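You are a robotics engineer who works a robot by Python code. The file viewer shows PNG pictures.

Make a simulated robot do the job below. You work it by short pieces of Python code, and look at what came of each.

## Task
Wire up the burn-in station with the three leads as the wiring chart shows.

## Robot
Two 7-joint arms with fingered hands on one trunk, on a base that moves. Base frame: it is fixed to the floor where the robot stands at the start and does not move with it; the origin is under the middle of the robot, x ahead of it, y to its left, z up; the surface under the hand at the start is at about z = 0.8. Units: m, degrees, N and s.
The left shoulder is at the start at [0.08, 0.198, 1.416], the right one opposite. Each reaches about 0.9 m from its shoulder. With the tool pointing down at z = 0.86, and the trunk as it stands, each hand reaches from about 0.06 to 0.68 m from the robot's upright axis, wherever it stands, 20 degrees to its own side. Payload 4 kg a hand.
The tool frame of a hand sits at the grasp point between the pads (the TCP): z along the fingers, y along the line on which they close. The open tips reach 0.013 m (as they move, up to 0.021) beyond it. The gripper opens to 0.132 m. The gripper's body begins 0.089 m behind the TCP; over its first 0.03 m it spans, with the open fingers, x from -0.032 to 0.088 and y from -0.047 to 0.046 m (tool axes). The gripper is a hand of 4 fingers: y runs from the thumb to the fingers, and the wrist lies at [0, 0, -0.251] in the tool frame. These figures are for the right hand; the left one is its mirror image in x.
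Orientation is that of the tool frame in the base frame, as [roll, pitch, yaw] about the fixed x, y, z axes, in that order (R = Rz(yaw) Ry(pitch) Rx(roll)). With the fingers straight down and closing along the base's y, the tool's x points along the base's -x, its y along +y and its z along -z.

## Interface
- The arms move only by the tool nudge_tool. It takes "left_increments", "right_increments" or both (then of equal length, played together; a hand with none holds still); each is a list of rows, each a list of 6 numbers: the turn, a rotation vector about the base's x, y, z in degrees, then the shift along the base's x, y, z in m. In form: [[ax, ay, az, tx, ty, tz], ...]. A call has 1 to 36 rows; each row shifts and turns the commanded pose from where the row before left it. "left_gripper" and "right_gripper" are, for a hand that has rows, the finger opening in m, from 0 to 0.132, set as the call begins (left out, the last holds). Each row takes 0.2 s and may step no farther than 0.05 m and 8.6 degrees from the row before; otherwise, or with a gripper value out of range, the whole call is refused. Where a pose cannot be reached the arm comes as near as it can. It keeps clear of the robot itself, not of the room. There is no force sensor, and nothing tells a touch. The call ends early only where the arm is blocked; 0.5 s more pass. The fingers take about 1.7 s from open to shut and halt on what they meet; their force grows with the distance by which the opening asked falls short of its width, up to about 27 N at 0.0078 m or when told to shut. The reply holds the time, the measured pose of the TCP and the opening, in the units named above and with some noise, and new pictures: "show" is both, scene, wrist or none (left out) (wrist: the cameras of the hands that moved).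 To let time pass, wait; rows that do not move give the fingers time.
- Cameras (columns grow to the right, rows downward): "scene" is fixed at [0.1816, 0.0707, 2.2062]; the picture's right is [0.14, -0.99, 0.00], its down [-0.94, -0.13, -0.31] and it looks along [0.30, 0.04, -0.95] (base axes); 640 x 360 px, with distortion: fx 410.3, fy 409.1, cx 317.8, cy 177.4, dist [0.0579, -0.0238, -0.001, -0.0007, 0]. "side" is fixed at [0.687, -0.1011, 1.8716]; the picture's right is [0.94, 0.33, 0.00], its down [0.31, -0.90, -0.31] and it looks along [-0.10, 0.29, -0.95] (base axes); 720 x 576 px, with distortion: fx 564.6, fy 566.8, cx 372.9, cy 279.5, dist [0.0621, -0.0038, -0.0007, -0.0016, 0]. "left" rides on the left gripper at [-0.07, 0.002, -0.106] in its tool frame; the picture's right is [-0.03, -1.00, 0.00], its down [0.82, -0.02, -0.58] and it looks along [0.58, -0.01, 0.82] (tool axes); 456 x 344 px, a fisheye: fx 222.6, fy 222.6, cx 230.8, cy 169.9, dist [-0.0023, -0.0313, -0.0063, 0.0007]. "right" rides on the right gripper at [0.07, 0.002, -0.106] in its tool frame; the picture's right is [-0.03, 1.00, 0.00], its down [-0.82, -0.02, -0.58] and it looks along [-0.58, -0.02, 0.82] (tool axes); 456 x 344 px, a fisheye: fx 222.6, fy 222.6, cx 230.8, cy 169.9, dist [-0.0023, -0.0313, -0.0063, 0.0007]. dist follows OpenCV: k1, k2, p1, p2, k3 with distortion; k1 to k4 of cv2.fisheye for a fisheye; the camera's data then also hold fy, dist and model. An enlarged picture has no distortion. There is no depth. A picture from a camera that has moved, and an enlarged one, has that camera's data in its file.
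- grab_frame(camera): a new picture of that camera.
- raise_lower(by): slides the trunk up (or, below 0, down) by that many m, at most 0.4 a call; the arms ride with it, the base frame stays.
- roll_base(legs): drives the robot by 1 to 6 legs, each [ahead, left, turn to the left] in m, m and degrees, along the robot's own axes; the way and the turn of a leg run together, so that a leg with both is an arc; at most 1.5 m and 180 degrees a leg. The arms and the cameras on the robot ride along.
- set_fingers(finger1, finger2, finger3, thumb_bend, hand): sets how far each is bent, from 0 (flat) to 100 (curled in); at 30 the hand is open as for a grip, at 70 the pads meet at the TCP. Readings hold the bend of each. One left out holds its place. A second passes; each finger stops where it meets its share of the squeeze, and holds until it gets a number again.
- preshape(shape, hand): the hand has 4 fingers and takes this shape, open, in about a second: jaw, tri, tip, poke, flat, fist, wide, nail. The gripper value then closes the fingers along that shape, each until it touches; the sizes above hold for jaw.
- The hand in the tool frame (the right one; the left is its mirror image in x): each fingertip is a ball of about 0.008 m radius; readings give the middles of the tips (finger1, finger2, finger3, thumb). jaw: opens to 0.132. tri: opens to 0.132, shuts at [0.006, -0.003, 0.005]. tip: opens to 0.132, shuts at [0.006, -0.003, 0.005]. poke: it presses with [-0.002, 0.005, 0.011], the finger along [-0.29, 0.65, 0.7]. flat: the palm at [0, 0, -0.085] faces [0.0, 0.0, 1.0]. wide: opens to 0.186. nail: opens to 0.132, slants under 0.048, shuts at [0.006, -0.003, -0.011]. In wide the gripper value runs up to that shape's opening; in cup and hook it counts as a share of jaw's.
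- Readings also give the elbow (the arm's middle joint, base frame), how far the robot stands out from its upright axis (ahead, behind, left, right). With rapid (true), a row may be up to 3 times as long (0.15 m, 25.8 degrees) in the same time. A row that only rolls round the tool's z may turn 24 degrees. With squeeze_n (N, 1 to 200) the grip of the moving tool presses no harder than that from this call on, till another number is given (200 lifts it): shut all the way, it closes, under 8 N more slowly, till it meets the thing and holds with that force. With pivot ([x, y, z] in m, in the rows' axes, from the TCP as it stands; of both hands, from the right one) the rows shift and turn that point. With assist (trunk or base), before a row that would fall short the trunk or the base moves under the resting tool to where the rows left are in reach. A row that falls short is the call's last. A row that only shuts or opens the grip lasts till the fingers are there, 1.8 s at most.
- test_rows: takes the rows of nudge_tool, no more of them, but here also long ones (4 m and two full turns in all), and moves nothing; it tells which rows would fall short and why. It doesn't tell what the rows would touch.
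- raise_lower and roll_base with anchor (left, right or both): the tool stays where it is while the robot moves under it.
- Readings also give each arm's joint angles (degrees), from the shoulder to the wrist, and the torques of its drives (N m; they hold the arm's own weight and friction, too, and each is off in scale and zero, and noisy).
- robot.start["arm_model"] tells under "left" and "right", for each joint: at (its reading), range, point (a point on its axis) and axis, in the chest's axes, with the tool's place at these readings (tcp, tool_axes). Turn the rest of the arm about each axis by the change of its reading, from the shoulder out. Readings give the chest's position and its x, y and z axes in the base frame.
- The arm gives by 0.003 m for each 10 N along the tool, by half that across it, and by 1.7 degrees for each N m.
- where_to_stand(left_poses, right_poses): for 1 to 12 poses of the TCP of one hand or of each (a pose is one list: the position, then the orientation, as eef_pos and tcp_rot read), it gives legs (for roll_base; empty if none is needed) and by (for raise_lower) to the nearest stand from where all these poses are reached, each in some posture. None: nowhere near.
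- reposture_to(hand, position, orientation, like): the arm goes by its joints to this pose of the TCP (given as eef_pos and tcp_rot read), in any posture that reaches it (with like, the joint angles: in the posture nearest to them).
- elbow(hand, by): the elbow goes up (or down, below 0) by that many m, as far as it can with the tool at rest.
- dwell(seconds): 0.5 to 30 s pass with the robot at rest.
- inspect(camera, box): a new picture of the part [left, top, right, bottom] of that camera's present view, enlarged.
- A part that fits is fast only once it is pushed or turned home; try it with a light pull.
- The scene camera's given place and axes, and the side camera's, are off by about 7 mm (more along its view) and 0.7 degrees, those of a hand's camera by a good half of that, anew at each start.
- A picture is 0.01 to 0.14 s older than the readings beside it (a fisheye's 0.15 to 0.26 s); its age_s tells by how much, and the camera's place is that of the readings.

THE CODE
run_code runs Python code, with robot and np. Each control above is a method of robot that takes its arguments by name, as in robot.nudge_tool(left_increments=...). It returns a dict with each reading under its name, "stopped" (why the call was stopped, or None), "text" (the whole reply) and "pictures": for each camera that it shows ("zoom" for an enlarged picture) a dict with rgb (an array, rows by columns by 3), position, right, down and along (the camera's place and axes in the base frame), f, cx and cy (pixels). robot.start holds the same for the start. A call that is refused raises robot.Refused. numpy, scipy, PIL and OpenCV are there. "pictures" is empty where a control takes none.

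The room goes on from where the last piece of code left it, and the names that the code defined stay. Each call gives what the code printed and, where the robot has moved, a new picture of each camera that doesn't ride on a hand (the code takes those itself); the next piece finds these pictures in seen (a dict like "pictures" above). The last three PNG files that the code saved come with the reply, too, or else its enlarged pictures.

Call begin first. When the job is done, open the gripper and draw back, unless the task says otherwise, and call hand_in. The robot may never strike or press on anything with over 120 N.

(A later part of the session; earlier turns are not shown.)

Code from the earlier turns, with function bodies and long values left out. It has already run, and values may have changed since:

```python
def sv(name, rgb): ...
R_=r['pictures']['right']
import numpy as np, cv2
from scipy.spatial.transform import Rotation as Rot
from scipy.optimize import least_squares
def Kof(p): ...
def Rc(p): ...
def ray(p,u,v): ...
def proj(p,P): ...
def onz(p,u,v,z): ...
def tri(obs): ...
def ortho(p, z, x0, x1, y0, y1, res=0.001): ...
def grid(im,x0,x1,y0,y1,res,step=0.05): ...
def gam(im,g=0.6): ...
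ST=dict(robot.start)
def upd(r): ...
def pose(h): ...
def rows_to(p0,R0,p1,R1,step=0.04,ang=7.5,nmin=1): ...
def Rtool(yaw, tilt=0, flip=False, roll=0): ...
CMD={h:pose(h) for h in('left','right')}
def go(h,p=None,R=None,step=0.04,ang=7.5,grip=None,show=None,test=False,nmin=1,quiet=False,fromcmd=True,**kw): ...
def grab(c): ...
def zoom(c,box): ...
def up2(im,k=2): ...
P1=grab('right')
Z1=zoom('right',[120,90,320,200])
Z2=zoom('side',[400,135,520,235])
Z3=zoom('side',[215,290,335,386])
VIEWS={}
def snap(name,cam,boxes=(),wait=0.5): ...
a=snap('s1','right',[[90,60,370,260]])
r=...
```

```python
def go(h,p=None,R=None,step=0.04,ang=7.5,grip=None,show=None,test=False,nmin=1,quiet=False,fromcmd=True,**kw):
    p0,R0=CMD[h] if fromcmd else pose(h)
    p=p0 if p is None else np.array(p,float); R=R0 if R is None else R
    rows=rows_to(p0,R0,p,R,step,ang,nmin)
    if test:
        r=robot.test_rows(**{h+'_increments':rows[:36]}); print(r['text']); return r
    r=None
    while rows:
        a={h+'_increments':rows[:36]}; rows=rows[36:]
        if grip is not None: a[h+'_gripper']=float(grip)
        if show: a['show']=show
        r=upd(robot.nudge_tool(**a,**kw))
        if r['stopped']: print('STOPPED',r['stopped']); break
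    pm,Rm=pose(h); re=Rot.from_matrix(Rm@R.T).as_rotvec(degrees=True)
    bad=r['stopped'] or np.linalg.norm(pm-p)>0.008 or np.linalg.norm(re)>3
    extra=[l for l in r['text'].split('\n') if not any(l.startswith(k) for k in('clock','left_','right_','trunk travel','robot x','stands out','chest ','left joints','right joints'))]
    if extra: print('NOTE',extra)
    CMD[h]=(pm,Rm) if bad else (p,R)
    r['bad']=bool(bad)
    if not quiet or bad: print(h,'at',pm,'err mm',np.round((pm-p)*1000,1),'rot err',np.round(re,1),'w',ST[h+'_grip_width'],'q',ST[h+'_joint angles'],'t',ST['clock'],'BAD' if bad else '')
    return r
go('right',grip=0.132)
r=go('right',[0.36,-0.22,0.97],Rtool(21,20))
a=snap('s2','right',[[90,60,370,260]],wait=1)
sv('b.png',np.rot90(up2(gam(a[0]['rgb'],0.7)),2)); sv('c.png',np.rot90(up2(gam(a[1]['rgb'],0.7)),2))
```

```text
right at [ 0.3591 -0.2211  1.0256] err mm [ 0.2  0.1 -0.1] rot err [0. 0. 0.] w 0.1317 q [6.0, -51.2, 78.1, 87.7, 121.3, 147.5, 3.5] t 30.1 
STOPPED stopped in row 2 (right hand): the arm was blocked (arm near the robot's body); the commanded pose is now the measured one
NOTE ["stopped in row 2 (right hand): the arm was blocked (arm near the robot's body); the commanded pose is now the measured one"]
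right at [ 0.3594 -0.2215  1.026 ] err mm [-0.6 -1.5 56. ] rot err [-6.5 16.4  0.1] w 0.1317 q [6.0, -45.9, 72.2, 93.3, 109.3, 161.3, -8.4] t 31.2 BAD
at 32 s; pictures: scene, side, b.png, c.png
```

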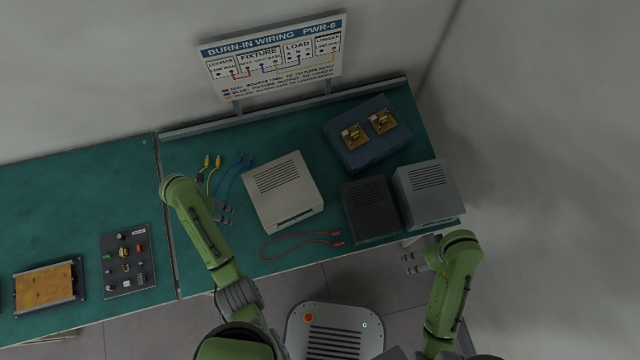

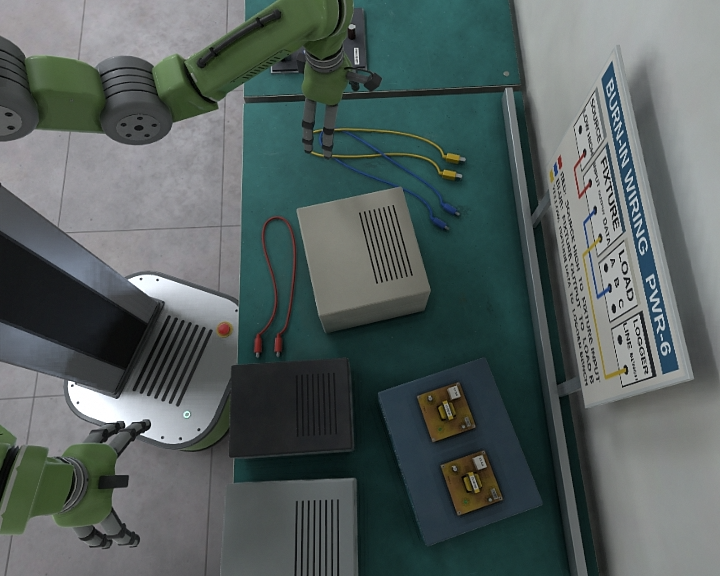

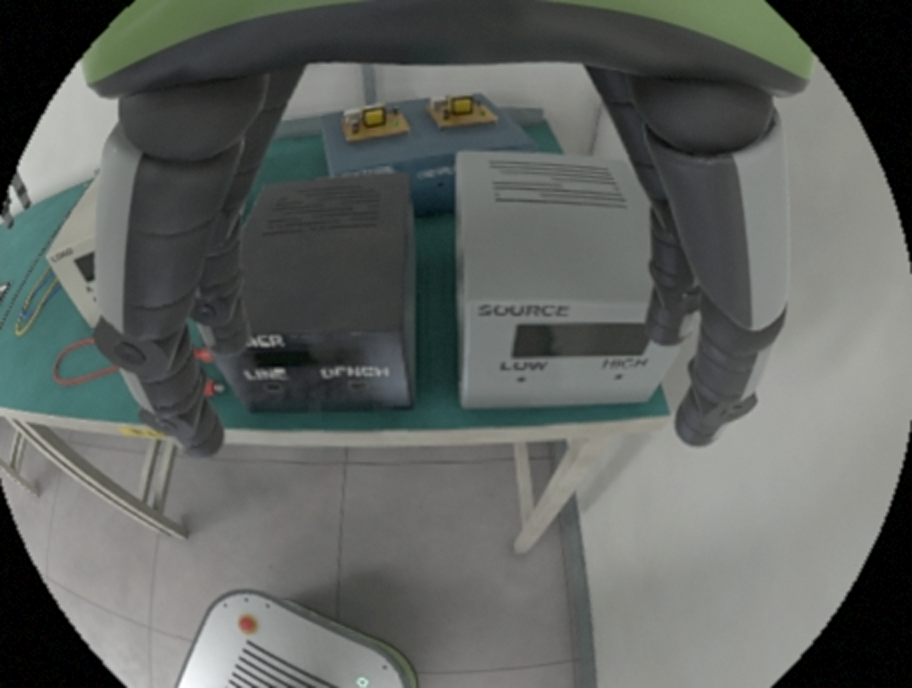

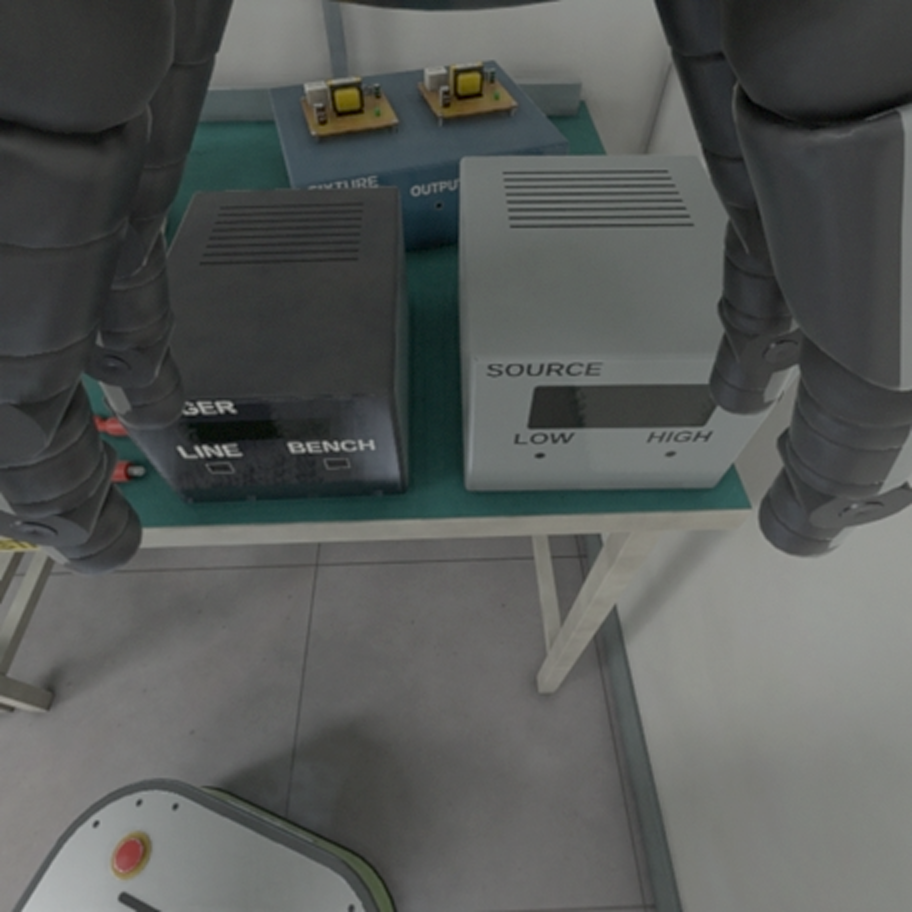

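```python
def un(x,y,k=2,W=456,H=456):  # coords in rotated-180, upscaled picture -> original
    return W-1-((x+0.5)/k-0.5), H-1-((y+0.5)/k-0.5)
go('right',[0.43,-0.12,1.0],Rtool(10))
a=snap('s3','right',[[90,30,370,260]],wait=0.7)
sv('a.png',np.rot90(up2(gam(a[1]['rgb'],0.7)),2))
go('right',[0.38,0.12,1.0],Rtool(33))
a=snap('l1','right',[[90,30,370,260]],wait=0.7)
sv('b.png',np.rot90(up2(gam(a[1]['rgb'],0.7)),2))
sv('c.png',np.rot90(up2(gam(VIEWS['f2_z0']['rgb'],0.7)),2))
```

```text
right at [ 0.432  -0.121   1.0006] err mm [ 2.  -1.   0.6] rot err [-0.1 -0.1  0.2] w 0.1317 q [-12.1, -25.7, 66.5, 72.8, 118.3, 149.9, 30.2] t 34.4 
right at [0.3804 0.122  0.9985] err mm [ 0.4  2.  -1.5] rot err [-0.1  0.   0.2] w 0.1317 q [-46.9, -3.9, 53.2, 62.6, 121.2, 146.2, 45.0] t 37.0
at 38 s; pictures: scene, side, a.png, b.png, c.png
```

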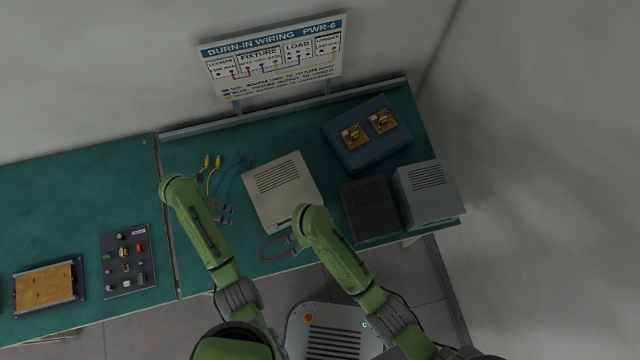

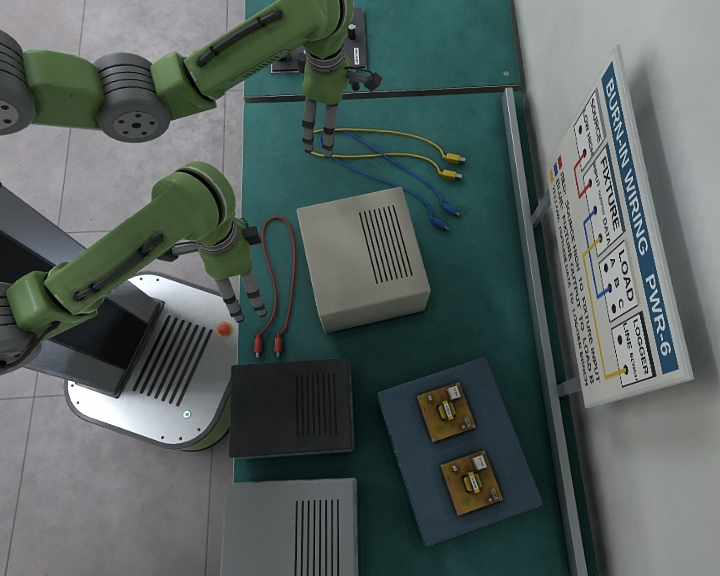

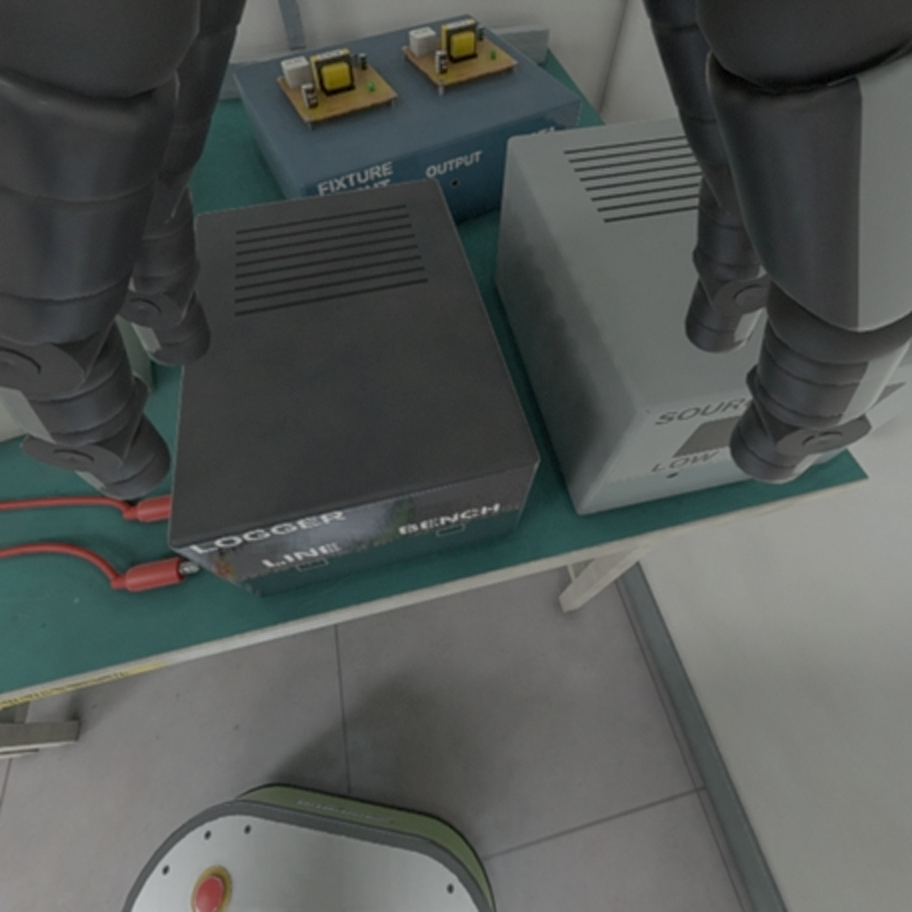

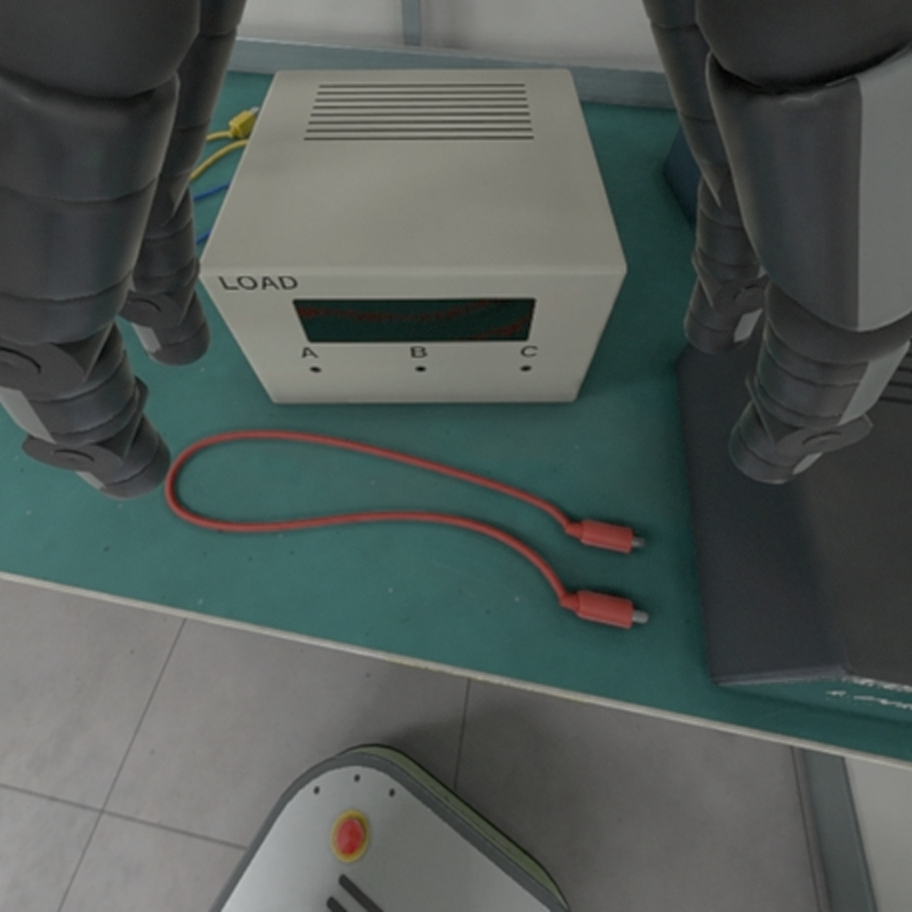

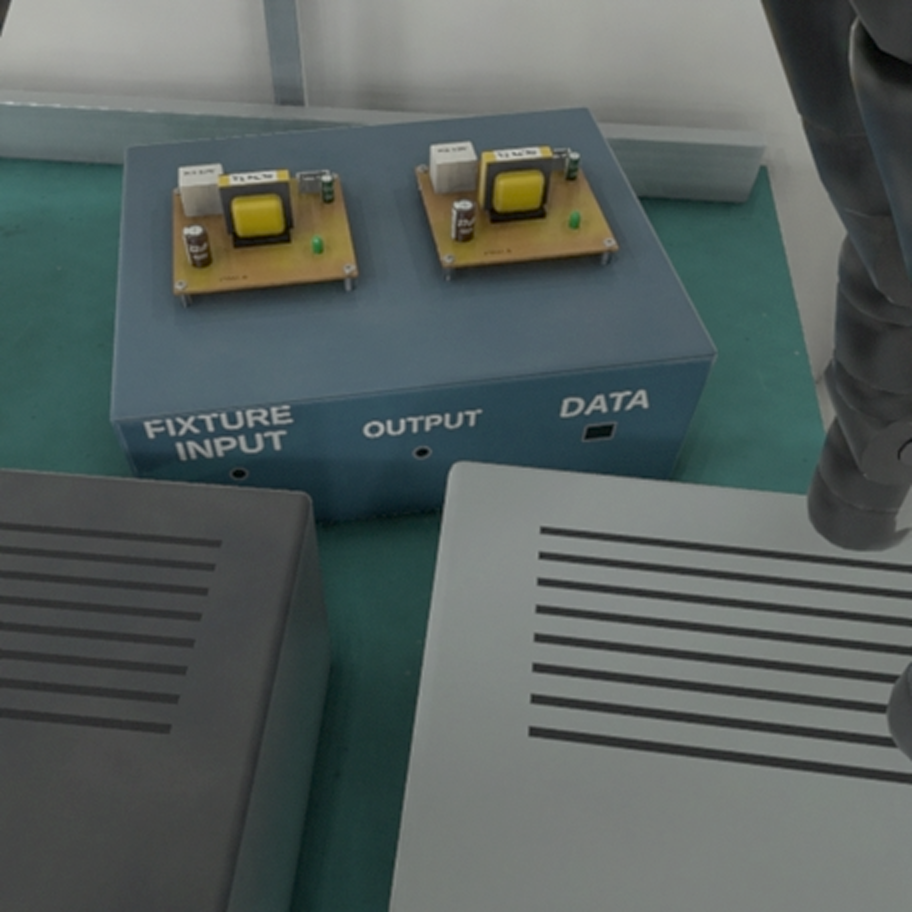

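```python
V=VIEWS
def o2(n,x,y): return (V[n],)+un(x,y,2)
def o1(n,x,y): return (V[n],)+un(x,y,1)
def oR(x,y): return (R_,(x+.5)/2-.5,(y+.5)/2-.5)
T={}
T['INPUT']=[o1('f1_z0',147,239),o2('f2_z0',239,473)]
T['OUTPUT']=[o1('f1_z0',249,226),o2('f2_z0',422,452),o2('s3_z0',455,183),o2('s2_z0',439,205)]
T['DATA']=[o1('f1_z0',348,213),o2('f2_z0',599,431)]
T['LOW']=[o2('s2_z0',540,455),o2('s3_z0',672,475)]
T['BENCH']=[o2('s2_z0',337,463),o2('s3_z0',451,529)]
T['LINE']=[o2('s2_z0',220,468),o2('s3_z0',312,565)]
T['A']=[o2('l1_z0',315,369),oR(763,156)]
T['B']=[o2('l1_z0',420,369),oR(688,195)]
T['C']=[o2('l1_z0',526,368),oR(600,243)]
T['fixTFL']=[o1('f1_z0',76,222),o2('f2_z0',111,419)]
T['fixTFR']=[o1('f1_z0',419,178),o2('f2_z0',717,353),o2('s3_z0',581,98)]
T['fixTBL']=[o1('f1_z0',78,37),o2('f2_z0',125,147),o2('s3_z0',234,66)]
T['logTBR']=[o1('f1_z0',198,290),o2('f2_z0',310,493),o2('s3_z0',437,180),o2('s2_z0',398,187)]
T['logTFR']=[o2('s3_z0',538,462),o2('s2_z0',393,395)]
T['logTFL']=[o2('s3_z0',169,545),o2('l1_z0',843,668)]
T['logBFR']=[o2('s3_z0',518,532),o2('s2_z0',408,492)]
T['srcTBL']=[o1('f1_z0',287,285),o2('f2_z0',452,462),o2('s3_z0',509,137),o2('s2_z0',461,157)]
T['srcBFL']=[o2('s3_z0',578,515),o2('s2_z0',466,490)]
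T['tabFR']=[o2('s3_z0',868,477),o2('s2_z0',751,508)]
T['red1tip']=[o2('l1_z0',646,543),oR(428,155)]
T['red2tip']=[o2('l1_z0',649,618),oR(404,101)]
W={}
for k,o in T.items():
    X,res=tri(o); W[k]=X; print(k,X,np.round(res*1000,1))
```

```text
INPUT [ 0.674  -0.0166  0.846 ] [0.3 0.3]
OUTPUT [ 0.7205 -0.0813  0.848 ] [0.3 0.5 0.2 0.6]
DATA [ 0.7673 -0.1461  0.8497] [0.1 0.1]
LOW [ 0.4832 -0.2353  0.8483] [0.3 0.3]
BENCH [ 0.4366 -0.1208  0.8476] [0.5 0.5]
LINE [ 0.4094 -0.056   0.8476] [0.3 0.3]
A [0.4182 0.2404 0.8551] [0.3 0.3]
B [0.4507 0.1859 0.857 ] [0.1 0.1]
C [0.4832 0.1319 0.8595] [0. 0.]
fixTFL [0.6471 0.0189 0.8865] [0.1 0.1]
fixTFR [ 0.793  -0.1791  0.8895] [0.7 1.2 1.9]
fixTBL [0.8026 0.1342 0.8897] [0.6 0.8 0.3]
logTBR [ 0.6366 -0.0814  0.9102] [0.4 0.4 0.3 0.9]
logTFR [ 0.4531 -0.1559  0.9074] [0.4 0.4]
logTFL [ 0.3967 -0.0202  0.9131] [0.1 0.1]
logBFR [ 0.4519 -0.1583  0.8092] [0.2 0.2]
srcTBL [ 0.6536 -0.1247  0.9327] [0.8 0.8 0.6 0.9]
srcBFL [ 0.4683 -0.1936  0.8058] [0.3 0.3]
tabFR [ 0.5211 -0.3759  0.8032] [0.7 0.7]
red1tip [0.4386 0.0318 0.824 ] [0.7 0.7]
red2tip [0.4038 0.019  0.8251] [1.1 1.1]
at 38 s; pictures: none, as the robot has not moved
```

```python
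ims=[]
upd(robot.set_fingers(finger2=66,finger3=66,hand='right'))
for b in [15,0,85,100]:
    if b==85: upd(robot.set_fingers(finger1=30,thumb_bend=30,hand='right'))
    r=upd(robot.set_fingers(finger1=b,thumb_bend=b,hand='right')); r=upd(robot.dwell(seconds=1))
    print(b,r['right_fingertips'],r['right_bend'],r['right_grip_width'])
    p=grab('right'); z=zoom('side',[150,210,290,350])
    ims.append(np.concatenate([gam(p['rgb']),cv2.resize(z['rgb'],(430,344))],1))
sv('a.png',np.concatenate(ims[:2],0)); sv('b.png',np.concatenate(ims[2:],0))
```

```text
15 [[0.0184, 0.09, -0.002], [-0.0186, 0.0145, 0.0062], [-0.0181, -0.015, 0.0058], [0.017, -0.0922, -0.0047]] [15.0, 66.0, 66.0, 19.0] 0.1679
0 [[0.0181, 0.1028, -0.0118], [-0.0186, 0.0145, 0.0062], [-0.0181, -0.015, 0.0058], [0.0175, -0.1022, -0.0128]] [0.0, 66.0, 66.0, 21.0] 0.1899
85 [[0.0183, 0.0115, 0.0085], [-0.0186, 0.0145, 0.0062], [-0.0181, -0.015, 0.0058], [0.0186, 0.0129, -0.0147]] [66.0, 66.0, 66.0, 84.0] 0.0083
100 [[0.0178, 0.0167, 0.0049], [-0.0186, 0.0145, 0.0062], [-0.0181, -0.015, 0.0058], [0.0185, 0.0228, -0.0231]] [65.0, 66.0, 66.0, 93.0] 0.0144
at 49 s; pictures: scene, side, a.png, b.png
```

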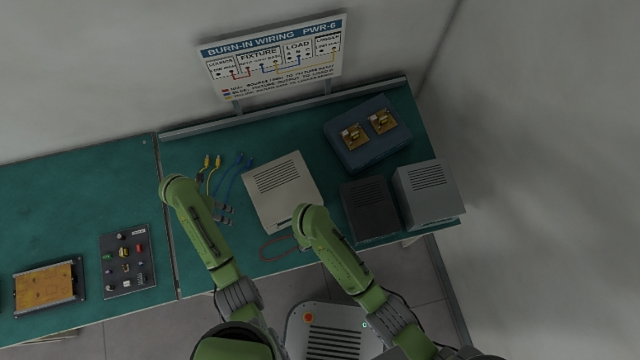

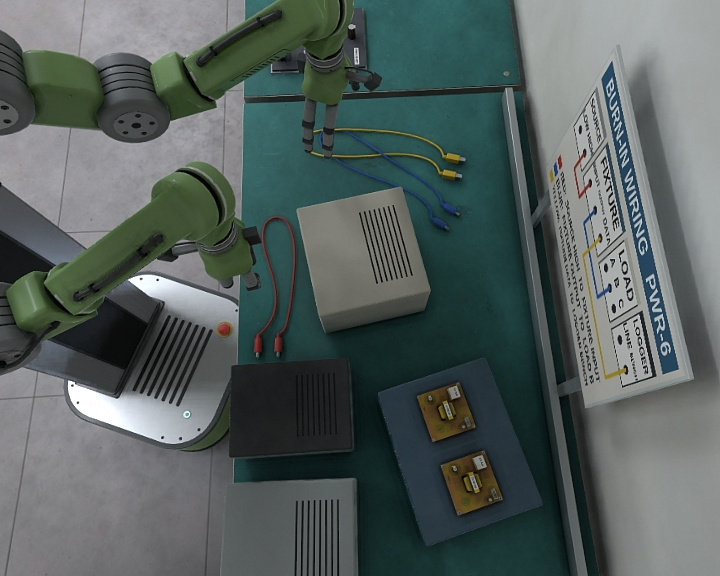

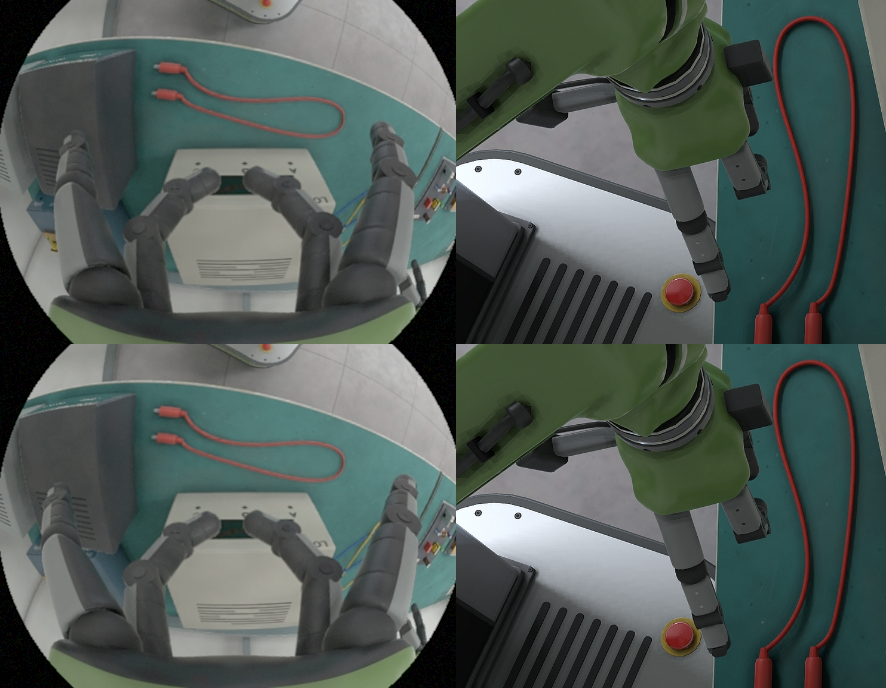

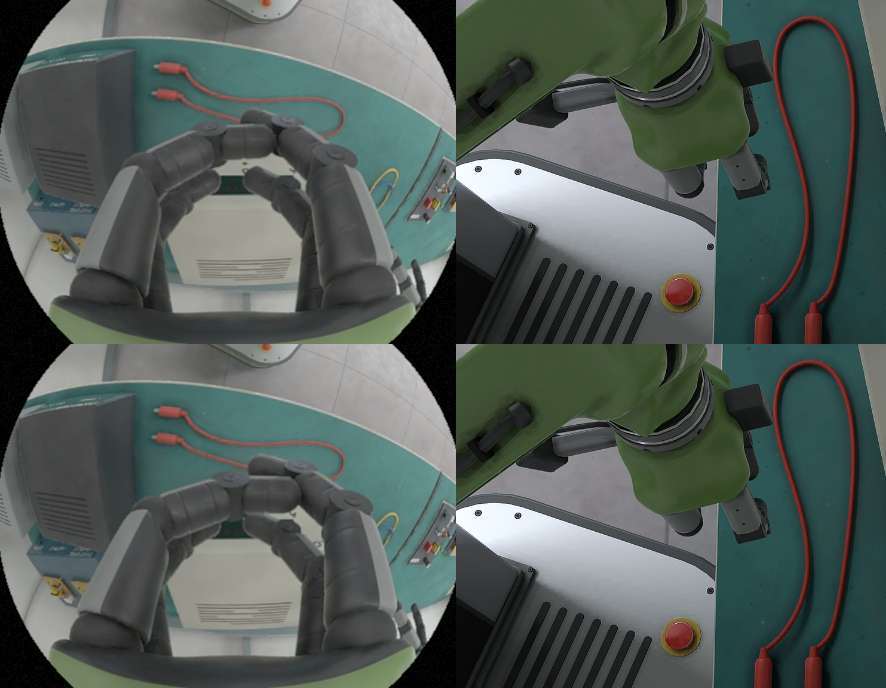

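```python
upd(robot.set_fingers(thumb_bend=30,hand='right')); upd(robot.preshape(shape='jaw',hand='right')); go('right',grip=0.132)
def campic(cam):
    return grab(cam)
def zat(cam,P,half=38,base=None):
    base=base or grab(cam)
    u,v=proj(base,P)[0]; H,Wd=base['rgb'].shape[:2]
    u=min(max(u,half),Wd-half); v=min(max(v,half),H-half)
    z=zoom(cam,[u-half,v-half,u+half,v+half]); z['cam']=cam
    return z
b=grab('right'); ims=[]
for k in ['A','B','C']:
    z=zat('right',W[k],base=b); print(k,z['rgb'].shape,z['f'],proj(z,W[k]),z['position'],z['along']); ims.append(z['rgb'])
z=zat('right',W['red1tip']+[-0.015,0.015,0],base=b); ims.append(z['rgb'])
sv('a.png',np.concatenate([np.concatenate(ims[:2],1),np.concatenate(ims[2:],1)],0))
```

```text
right at [0.3805 0.1219 0.9985] err mm [ 0.5  1.9 -1.5] rot err [0.1 0.1 0.3] w 0.1315 q [-46.8, -3.9, 53.2, 62.7, 121.3, 146.1, 45.0] t 51.3 
A (456, 456, 3) 1201.3 [[212.4504 231.7301]] [0.3202 0.0844 1.1055] [ 0.4917  0.3018 -0.8168]
B (456, 456, 3) 1298.2 [[226.8161 230.501 ]] [0.3202 0.0844 1.1055] [ 0.4917  0.3018 -0.8168]
C (456, 456, 3) 1271.4 [[238.8933 228.1174]] [0.3202 0.0844 1.1055] [ 0.4917  0.3018 -0.8168]
at 51 s; pictures: scene, side, a.png
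```

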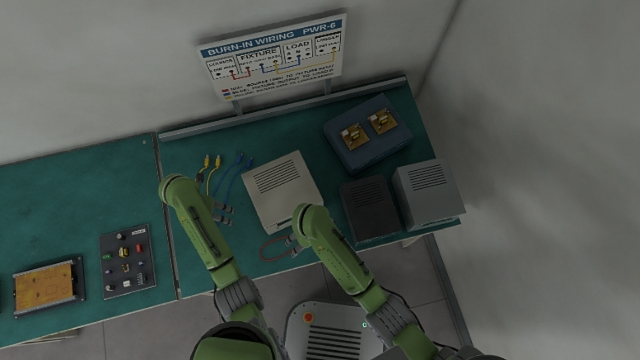

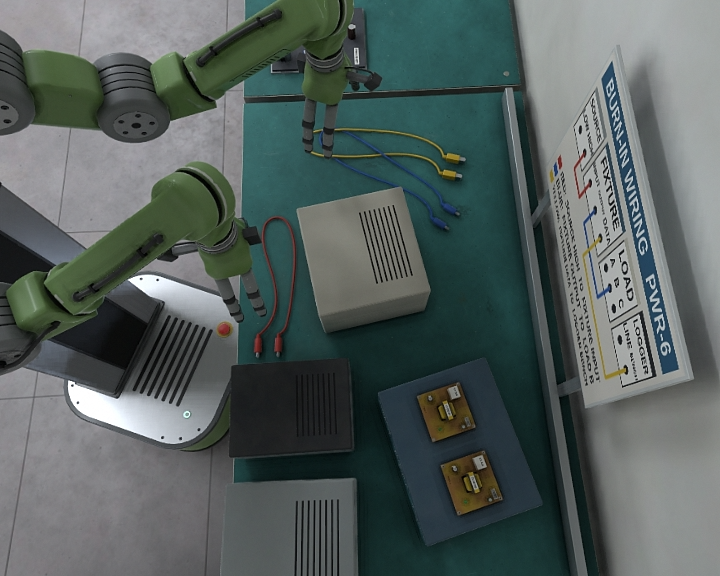

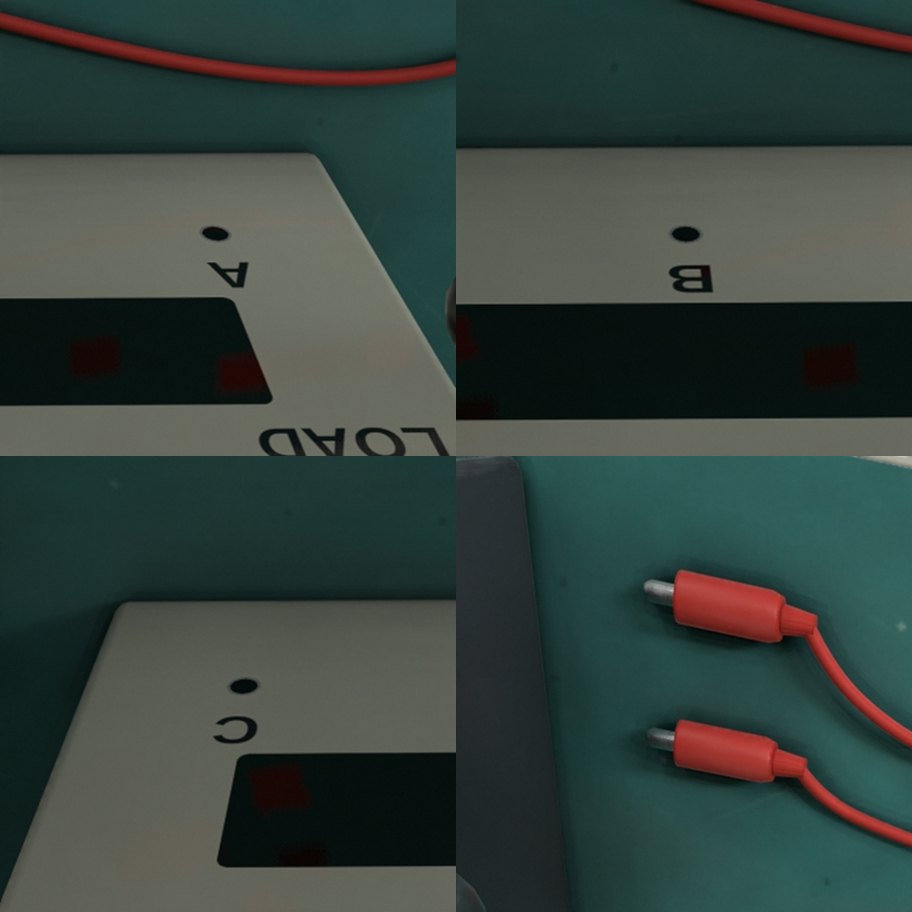

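```python
from scipy import ndimage as ndi
def finddot(z,P,dia=0.0064,maxd=0.012):
    g=np.asarray(z['rgb']).astype(float).mean(2); u,v=proj(z,P)[0]
    dep=(np.array(P)-z['position'])@z['along']; s=z['f']/dep
    if not(20<u<g.shape[1]-20 and 20<v<g.shape[0]-20): return None
    rr=int(s*maxd+s*dia); u0,v0=max(0,int(u)-rr),max(0,int(v)-rr)
    sub=ndi.gaussian_filter(g,0.7)[v0:int(v)+rr,u0:int(u)+rr]
    bg=np.median(sub); lo=np.percentile(sub,0.7); th=(bg+lo)/2
    lab,n=ndi.label(sub<th); best=None
    for i in range(1,n+1):
        m=lab==i
        if m[0].any() or m[-1].any() or m[:,0].any() or m[:,-1].any() or m.sum()<25: continue
        m=ndi.binary_fill_holes(m) if ndi.binary_fill_holes(m).sum()<1.1*m.sum() else m
        yy,xx=np.nonzero(m); C=np.cov(np.stack([xx,yy])); ev=np.sqrt(np.linalg.eigvalsh(C))*4
        fill=m.sum()/(np.pi*ev[0]*ev[1]/4)
        if fill<0.96 or not(0.75<ev[1]/(s*dia)<1.35): continue
        md=ndi.binary_dilation(m,iterations=1); w=np.clip((bg-sub)/(bg-lo)*2-0.5,0,1)*md
        cy,cx=ndi.center_of_mass(w); d=np.hypot(cx+u0-u,cy+v0-v)
        if best is None or d<best[0]: best=(d,cx+u0,cy+v0,ev[1]/s*1000)
    return best
W['HIGH']=W['LOW']+0.08*np.array([np.sin(np.radians(21)),-np.cos(np.radians(21)),0])
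OBS=[]
def meta(z): return {k:v for k,v in z.items() if k!='rgb'}
def observe(cam,names,tag):
    upd(robot.dwell(seconds=0.8)); b=grab(cam); out=[]
    for k in names:
        u,v=proj(b,W[k])[0]
        if not(40<u<416 and 30<v<300): continue
        z=zat(cam,W[k],base=b); d=finddot(z,W[k])
        if d: OBS.append((cam,k,meta(z),d[1],d[2],tag)); out.append('%s %.1f %.1f'%(k,d[0],d[3]))
    print(tag,out)
observe('right',['A','B','C','LOW','HIGH'],'c0')
poses=[([0.42,0.16,0.99],Rtool(33,15)),([0.40,0.10,0.97],Rtool(33,-15)),([0.36,0.20,0.98],Rtool(-10,0)),([0.43,0.08,0.99],Rtool(70,0)),([0.38,0.13,0.97],Rtool(33,0,roll=-18)),([0.39,0.13,0.97],Rtool(33,0,roll=18))]
for i,(p,R) in enumerate(poses):
    r=go('right',p,R)
    observe('right',['A','B','C','LOW','HIGH'],'c%d'%(i+1))
```

```text
c0 ['A 2.9 6.7', 'B 4.1 6.5', 'C 4.9 6.5']
right at [0.4188 0.16   0.989 ] err mm [-1.2  0.  -1. ] rot err [0.1 0.1 0.1] w 0.1323 q [-48.6, -0.3, 39.5, 74.1, 133.8, 122.5, 62.0] t 53.1 
c1 ['A 4.3 6.6', 'B 8.6 6.3', 'C 14.7 6.3']
right at [0.3993 0.1011 0.9682] err mm [-0.7  1.1 -1.8] rot err [ 0.3 -0.1  0.1] w 0.1323 q [-41.8, 10.4, 47.0, 42.6, 118.7, 152.4, 35.6] t 55.4 
c2 ['A 11.8 7.1', 'B 15.9 6.5', 'C 18.1 6.3']
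right at [0.3606 0.1987 0.9782] err mm [ 0.6 -1.3 -1.8] rot err [ 0.1 -0.2  0.1] w 0.1323 q [-55.0, 14.8, 28.0, 67.5, 124.1, 142.1, 99.2] t 58.6 
c3 ['A 36.2 6.7', 'B 38.3 6.5', 'C 39.5 6.3']
right at [0.4313 0.0806 0.9886] err mm [ 1.3  0.6 -1.4] rot err [ 0.2 -0.1  0.3] w 0.1323 q [-38.4, -1.9, 51.1, 61.0, 124.8, 141.9, 2.7] t 62.0 
c4 ['A 15.5 6.7', 'B 21.3 6.4', 'C 23.5 6.5']
right at [0.3817 0.1309 0.9679] err mm [ 1.7  0.9 -2.1] rot err [-0.  -0.1  0.3] w 0.1323 q [-56.8, 5.9, 40.3, 59.1, 104.1, 145.2, 50.0] t 64.6 
c5 ['A 18.2 7.0', 'B 21.4 6.6', 'C 25.3 6.4']
right at [0.3903 0.13   0.9686] err mm [ 0.3  0.  -1.4] rot err [ 0.4 -0.2  0.1] w 0.1323 q [-36.6, 3.3, 32.5, 74.3, 146.8, 137.7, 47.4] t 66.9 
c6 ['A 0.5 6.5', 'B 1.1 6.4', 'C 2.5 6.7']
at 68 s; pictures: scene, side, 128_zoom.png, 129_zoom.png, 130_zoom.png
```

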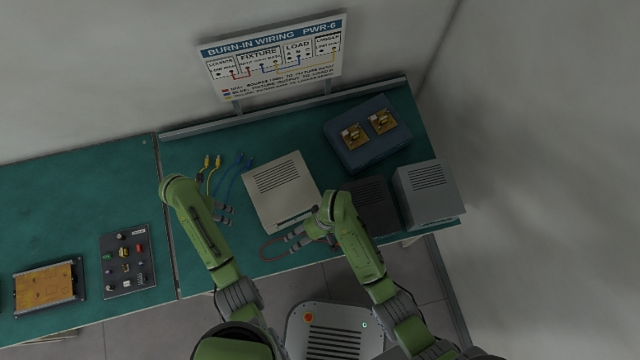

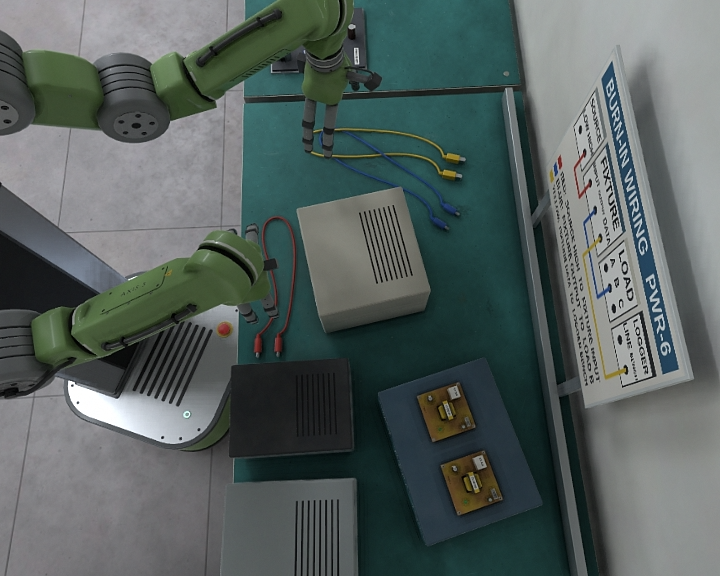

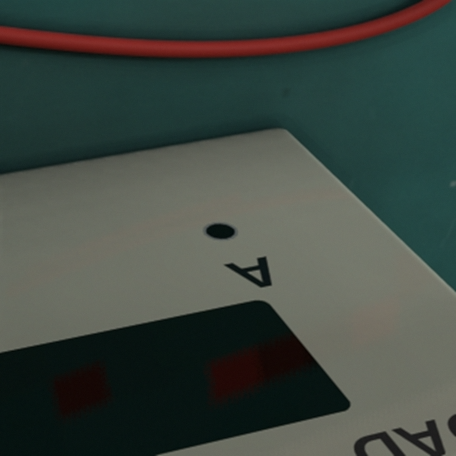

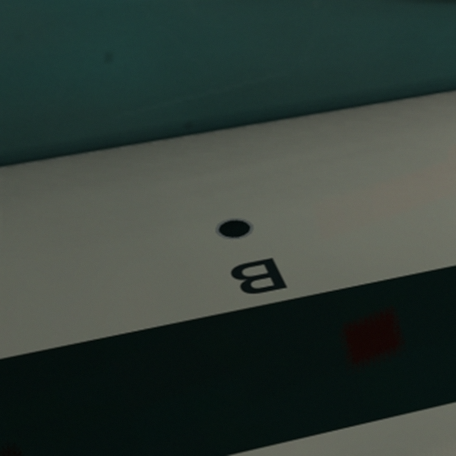

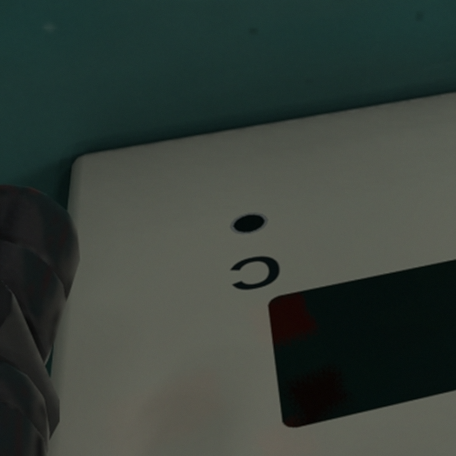

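```python
DEL={'right':np.zeros(6),'left':np.zeros(6),'side':np.zeros(6),'scene':np.zeros(6)}
def cor(p,cam=None,d=None):
    d=DEL[cam or p['cam']] if d is None else d
    q=dict(p); R=Rc(p); q['position']=p['position']+R@d[:3]; R2=R@Rot.from_rotvec(d[3:]).as_matrix()
    q['right'],q['down'],q['along']=R2.T; return q
def ba(obs,cams,verbose=True,fixed={}):
    names=sorted({o[1] for o in obs}-set(fixed))
    x0=np.r_[np.concatenate([DEL[c] for c in cams]) if cams else [],np.concatenate([W[n] for n in names]) if names else []]
    def unpack(x):
        D=dict(DEL); D.update({c:x[6*i:6*i+6] for i,c in enumerate(cams)})
        P={n:x[6*len(cams)+3*i:6*len(cams)+3*i+3] for i,n in enumerate(names)}; P.update(fixed); return D,P
    def f(x):
        D,P=unpack(x); r=[]
        for cam,k,p,u,v,tag in obs:
            q=cor(p,d=D[cam]); r+=list((proj(q,P[k])[0]-[u,v])*((P[k]-q['position'])@q['along'])/q['f']*1000)
        for c in cams: r+=list(D[c][:3]/0.005*0.3)+list(D[c][3:]/0.009*0.3)
        return np.array(r)
    s=least_squares(f,x0,x_scale=0.001,loss='soft_l1',f_scale=0.6); D,P=unpack(s.x); r=f(s.x)[:2*len(obs)].reshape(-1,2)
    if verbose:
        for c in cams: print(c,'dpos mm',D[c][:3]*1000,'drot deg',np.degrees(D[c][3:]))
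        for n in names: print(n,P[n])
        print('rms mm',np.sqrt((r**2).mean()))
        for t in dict.fromkeys(o[5] for o in obs): print(t,[(o[1],np.round(x,2).tolist()) for o,x in zip(obs,r) if o[5]==t])
    return D,P
D,P=ba(OBS,['right'])
```

```text
right dpos mm [-3.6848  0.7447  4.2722] drot deg [0.0132 0.8623 0.4116]
A [0.4226 0.2485 0.8461]
B [0.4573 0.1935 0.8453]
C [0.4921 0.1384 0.8444]
rms mm 0.4186800150741531
c0 [('A', [0.54, -0.07]), ('B', [0.65, -0.1]), ('C', [0.82, -0.11])]
c1 [('A', [0.42, -0.24]), ('B', [0.14, -0.35]), ('C', [-0.15, -0.45])]
c2 [('A', [-0.29, -1.22]), ('B', [-0.24, -0.93]), ('C', [-0.34, -0.85])]
c3 [('A', [0.29, 0.22]), ('B', [0.24, 0.17]), ('C', [0.17, 0.06])]
c4 [('A', [0.03, 0.42]), ('B', [-0.01, 0.47]), ('C', [-0.05, 0.48])]
c5 [('A', [-0.52, -0.01]), ('B', [-0.29, 0.06]), ('C', [-0.05, 0.19])]
c6 [('A', [-0.36, 0.33]), ('B', [-0.34, 0.36]), ('C', [-0.2, 0.45])]
at 68 s; pictures: none, as the robot has not moved
```

```python
DEL.update(D); W.update(P)
for i in range(5):
    r=upd(robot.dwell(seconds=0.5)); z=zat('right',W['B']); d=finddot(z,W['B'])
    print(r['right_eef_pos'],r['right_tcp_rot'],z['position'],z['along'],z['right'],np.round([d[1]-z['cx'],d[2]-z['cy']],2),z['f'])
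```

```text
[0.391, 0.1315, 0.9689] [161.9, 0.4, -146.9] [0.3481 0.0659 1.071 ] [ 0.3561  0.518  -0.7778] [-0.4988  0.8091  0.3106] [-102.53  -10.72] 1293.6
[0.391, 0.1315, 0.9689] [161.9, 0.4, -146.9] [0.3481 0.066  1.071 ] [ 0.3561  0.518  -0.7778] [-0.4989  0.8091  0.3105] [-102.7   -10.79] 1293.6
[0.3909, 0.1315, 0.9689] [161.9, 0.4, -146.9] [0.3481 0.066  1.071 ] [ 0.3561  0.518  -0.7778] [-0.4989  0.8091  0.3105] [-102.55  -10.89] 1293.6
[0.3909, 0.1315, 0.9689] [161.9, 0.4, -146.9] [0.3481 0.066  1.071 ] [ 0.3561  0.518  -0.7778] [-0.4989  0.8091  0.3105] [-102.51  -10.84] 1293.6
[0.3909, 0.1315, 0.9689] [161.9, 0.4, -146.9] [0.3481 0.066  1.071 ] [ 0.3561  0.518  -0.7778] [-0.4989  0.8091  0.3105] [-102.53  -10.91] 1293.6
at 70 s; pictures: scene, side, 140_zoom.png, 143_zoom.png, 146_zoom.png
```

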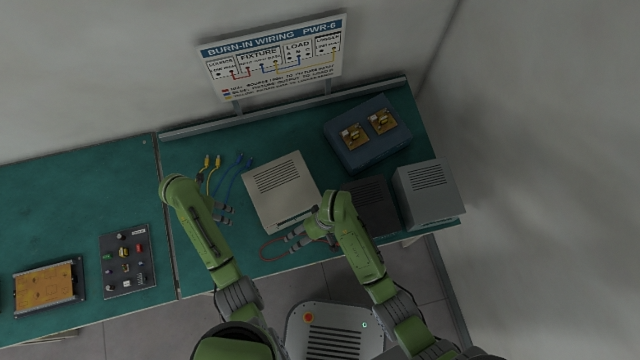

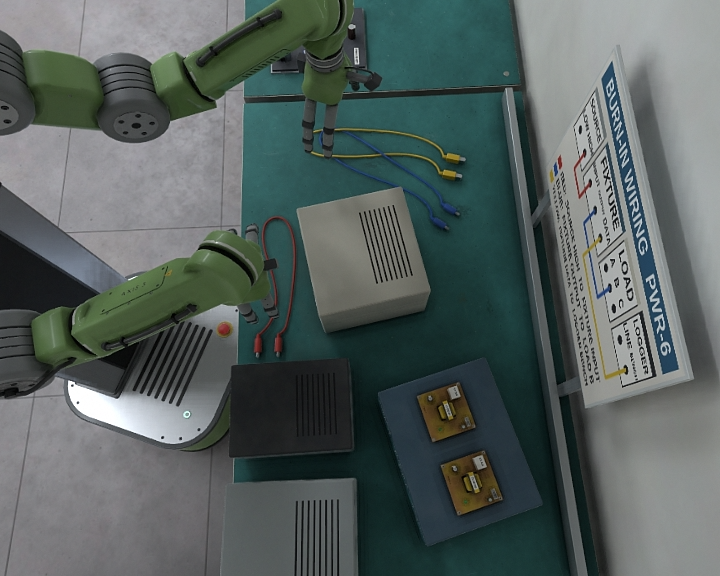

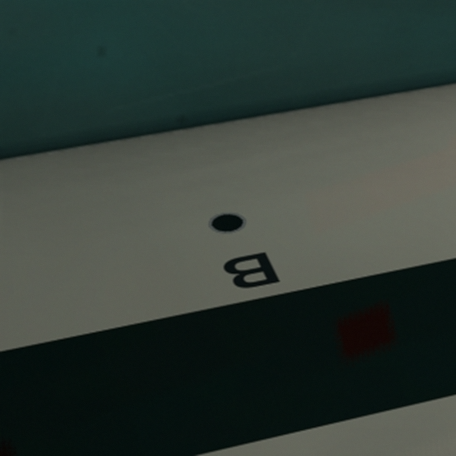

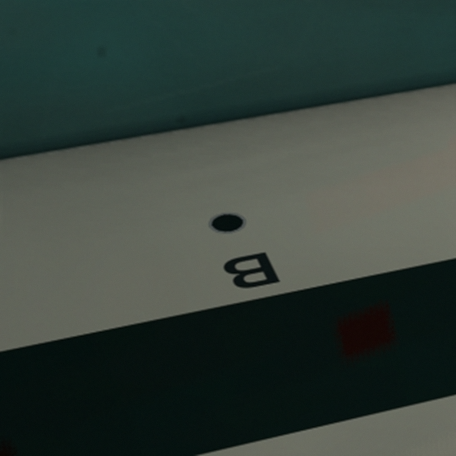

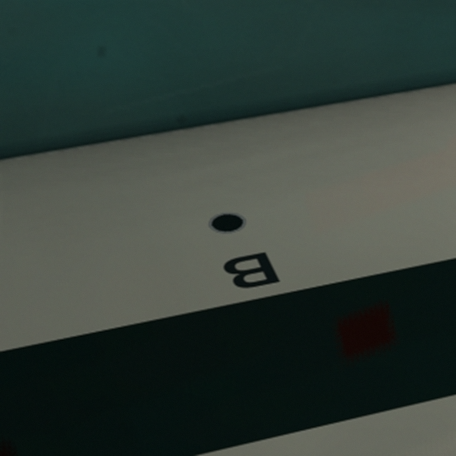

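```python
def observe(cam,names,tag,maxd=0.012):
    upd(robot.dwell(seconds=1.0)); b=grab(cam); b['cam']=cam; bc=cor(b); out=[]
    for k in names:
        u,v=proj(bc,W[k])[0]
        if not(40<u<416 and 30<v<300): continue
        z=zat(cam,W[k],base=bc); d=finddot(cor(z),W[k],maxd=maxd); VIEWS[tag+'_'+k]=z
        if d: OBS.append((cam,k,meta(z),d[1],d[2],tag)); out.append('%s %.1f %.1f'%(k,d[0],d[3]))
    print(tag,out)
for k in ['INPUT','OUTPUT','DATA','LOW','HIGH','BENCH','LINE']: W[k]=W[k]+[0.004,0.004,-0.004]
go('right',[0.40,0.05,1.02],Rtool(25))
poses=[([0.40,-0.22,1.0],Rtool(21,0)),([0.43,-0.33,0.99],Rtool(40,0)),([0.42,-0.20,0.99],Rtool(-10,0)),([0.55,-0.14,1.0],Rtool(36,0)),([0.60,-0.10,0.99],Rtool(36,0)),([0.62,-0.02,0.99],Rtool(0,0)),([0.62,-0.16,0.99],Rtool(60,0))]
for i,(p,R) in enumerate(poses):
    r=go('right',p,R)
    observe('right',['LOW','HIGH'] if i<3 else ['INPUT','OUTPUT'],'d%d'%(i+1))
    if i==4: zD=zat('right',W['DATA']); VIEWS['d5_DATA']=zD
    if i==0: zB=zat('right',W['BENCH']); VIEWS['d1_BENCH']=zB
D,P=ba(OBS,['right'])
sv('a.png',np.rot90(np.concatenate([gam(zD['rgb']),gam(zB['rgb'])],1),2))
```

```text
right at [0.4015 0.0508 1.0211] err mm [1.5 0.8 1.1] rot err [ 0.5 -0.3  0. ] w 0.1323 q [-37.8, -12.0, 57.1, 69.9, 116.2, 152.5, 38.9] t 71.3 
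right at [ 0.4017 -0.2184  0.9985] err mm [ 1.7  1.6 -1.5] rot err [ 0.3 -0.3  0.1] w 0.1323 q [4.3, -34.8, 66.3, 80.4, 122.4, 145.3, 6.7] t 73.2 
d1 ['LOW 12.6 6.4', 'HIGH 14.0 6.8']
right at [ 0.4317 -0.3285  0.9915] err mm [1.7 1.5 1.5] rot err [ 0.3 -0.2  0.1] w 0.1323 q [20.8, -24.5, 68.3, 64.8, 126.9, 139.2, -24.1] t 75.9 
d2 ['LOW 4.0 6.6', 'HIGH 9.2 6.6']
right at [ 0.4215 -0.2004  0.9888] err mm [ 1.5 -0.4 -1.2] rot err [ 0.1 -0.  -0.1] w 0.1323 q [0.7, -25.7, 57.6, 82.3, 117.0, 151.6, 36.3] t 78.9 
d3 ['LOW 11.2 6.3']
right at [ 0.5541 -0.1396  0.9972] err mm [ 4.1  0.4 -2.8] rot err [ 0.1 -0.   0. ] w 0.1323 q [-6.9, 5.5, 49.0, 54.2, 126.8, 139.3, 7.5] t 81.9 
d4 ['INPUT 2.9 6.8', 'OUTPUT 4.7 6.2']
right at [ 0.6024 -0.1007  0.9891] err mm [ 2.4 -0.7 -0.9] rot err [0. 0. 0.] w 0.1323 q [-10.5, 21.8, 35.3, 46.4, 133.2, 129.8, 17.7] t 83.9 
d5 ['INPUT 1.4 6.3', 'OUTPUT 4.0 6.2']
right at [ 0.6218 -0.0206  0.9883] err mm [ 1.8 -0.6 -1.7] rot err [ 0.  -0.3  0. ] w 0.1323 q [-18.2, 36.2, 20.2, 44.3, 136.3, 124.7, 64.5] t 86.9 
d6 ['INPUT 16.6 6.2', 'OUTPUT 13.3 6.1']
right at [ 0.6223 -0.1619  0.9878] err mm [ 2.3 -1.9 -2.2] rot err [ 0.4 -0.   0.2] w 0.1323 q [-3.6, 24.9, 35.0, 42.1, 135.2, 127.2, -11.7] t 89.9 
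d7 ['INPUT 11.4 6.3', 'OUTPUT 7.9 6.2']
right dpos mm [-2.9751  0.5718  4.685 ] drot deg [-0.088   0.7503  0.2587]
A [0.4226 0.2484 0.8464]
B [0.4573 0.1936 0.8458]
C [0.492  0.1387 0.8451]
HIGH [ 0.5141 -0.308   0.8448]
INPUT [ 0.6737 -0.0158  0.8478]
LOW [ 0.4859 -0.2332  0.845 ]
OUTPUT [ 0.7215 -0.0793  0.847 ]
rms mm 0.44095532968625706
c0 [('A', [0.58, -0.09]), ('B', [0.7, -0.13]), ('C', [0.88, -0.16])]
c1 [('A', [0.57, -0.4]), ('B', [0.24, -0.5]), ('C', [-0.06, -0.55])]
c2 [('A', [-0.33, -1.01]), ('B', [-0.31, -0.77]), ('C', [-0.43, -0.72])]
c3 [('A', [0.25, 0.22]), ('B', [0.21, 0.13]), ('C', [0.15, -0.01])]
c4 [('A', [-0.03, 0.39]), ('B', [-0.05, 0.5]), ('C', [-0.08, 0.56])]
c5 [('A', [-0.63, 0.2]), ('B', [-0.41, 0.22]), ('C', [-0.18, 0.31])]
c6 [('A', [-0.36, 0.22]), ('B', [-0.34, 0.27]), ('C', [-0.17, 0.37])]
d1 [('LOW', [0.29, 0.38]), ('HIGH', [-0.03, 0.7])]
d2 [('LOW', [0.12, -0.88]), ('HIGH', [0.16, -0.62])]
d3 [('LOW', [-0.14, 0.3])]
d4 [('INPUT', [-0.15, 0.07]), ('OUTPUT', [0.11, 0.06])]
d5 [('INPUT', [0.31, -1.23]), ('OUTPUT', [0.14, -1.26])]
d6 [('INPUT', [0.0, 0.12]), ('OUTPUT', [-0.05, 0.12])]
d7 [('INPUT', [-0.2, 0.39]), ('OUTPUT', [-0.3, 0.39])]
at 91 s; pictures: scene, side, a.png
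```

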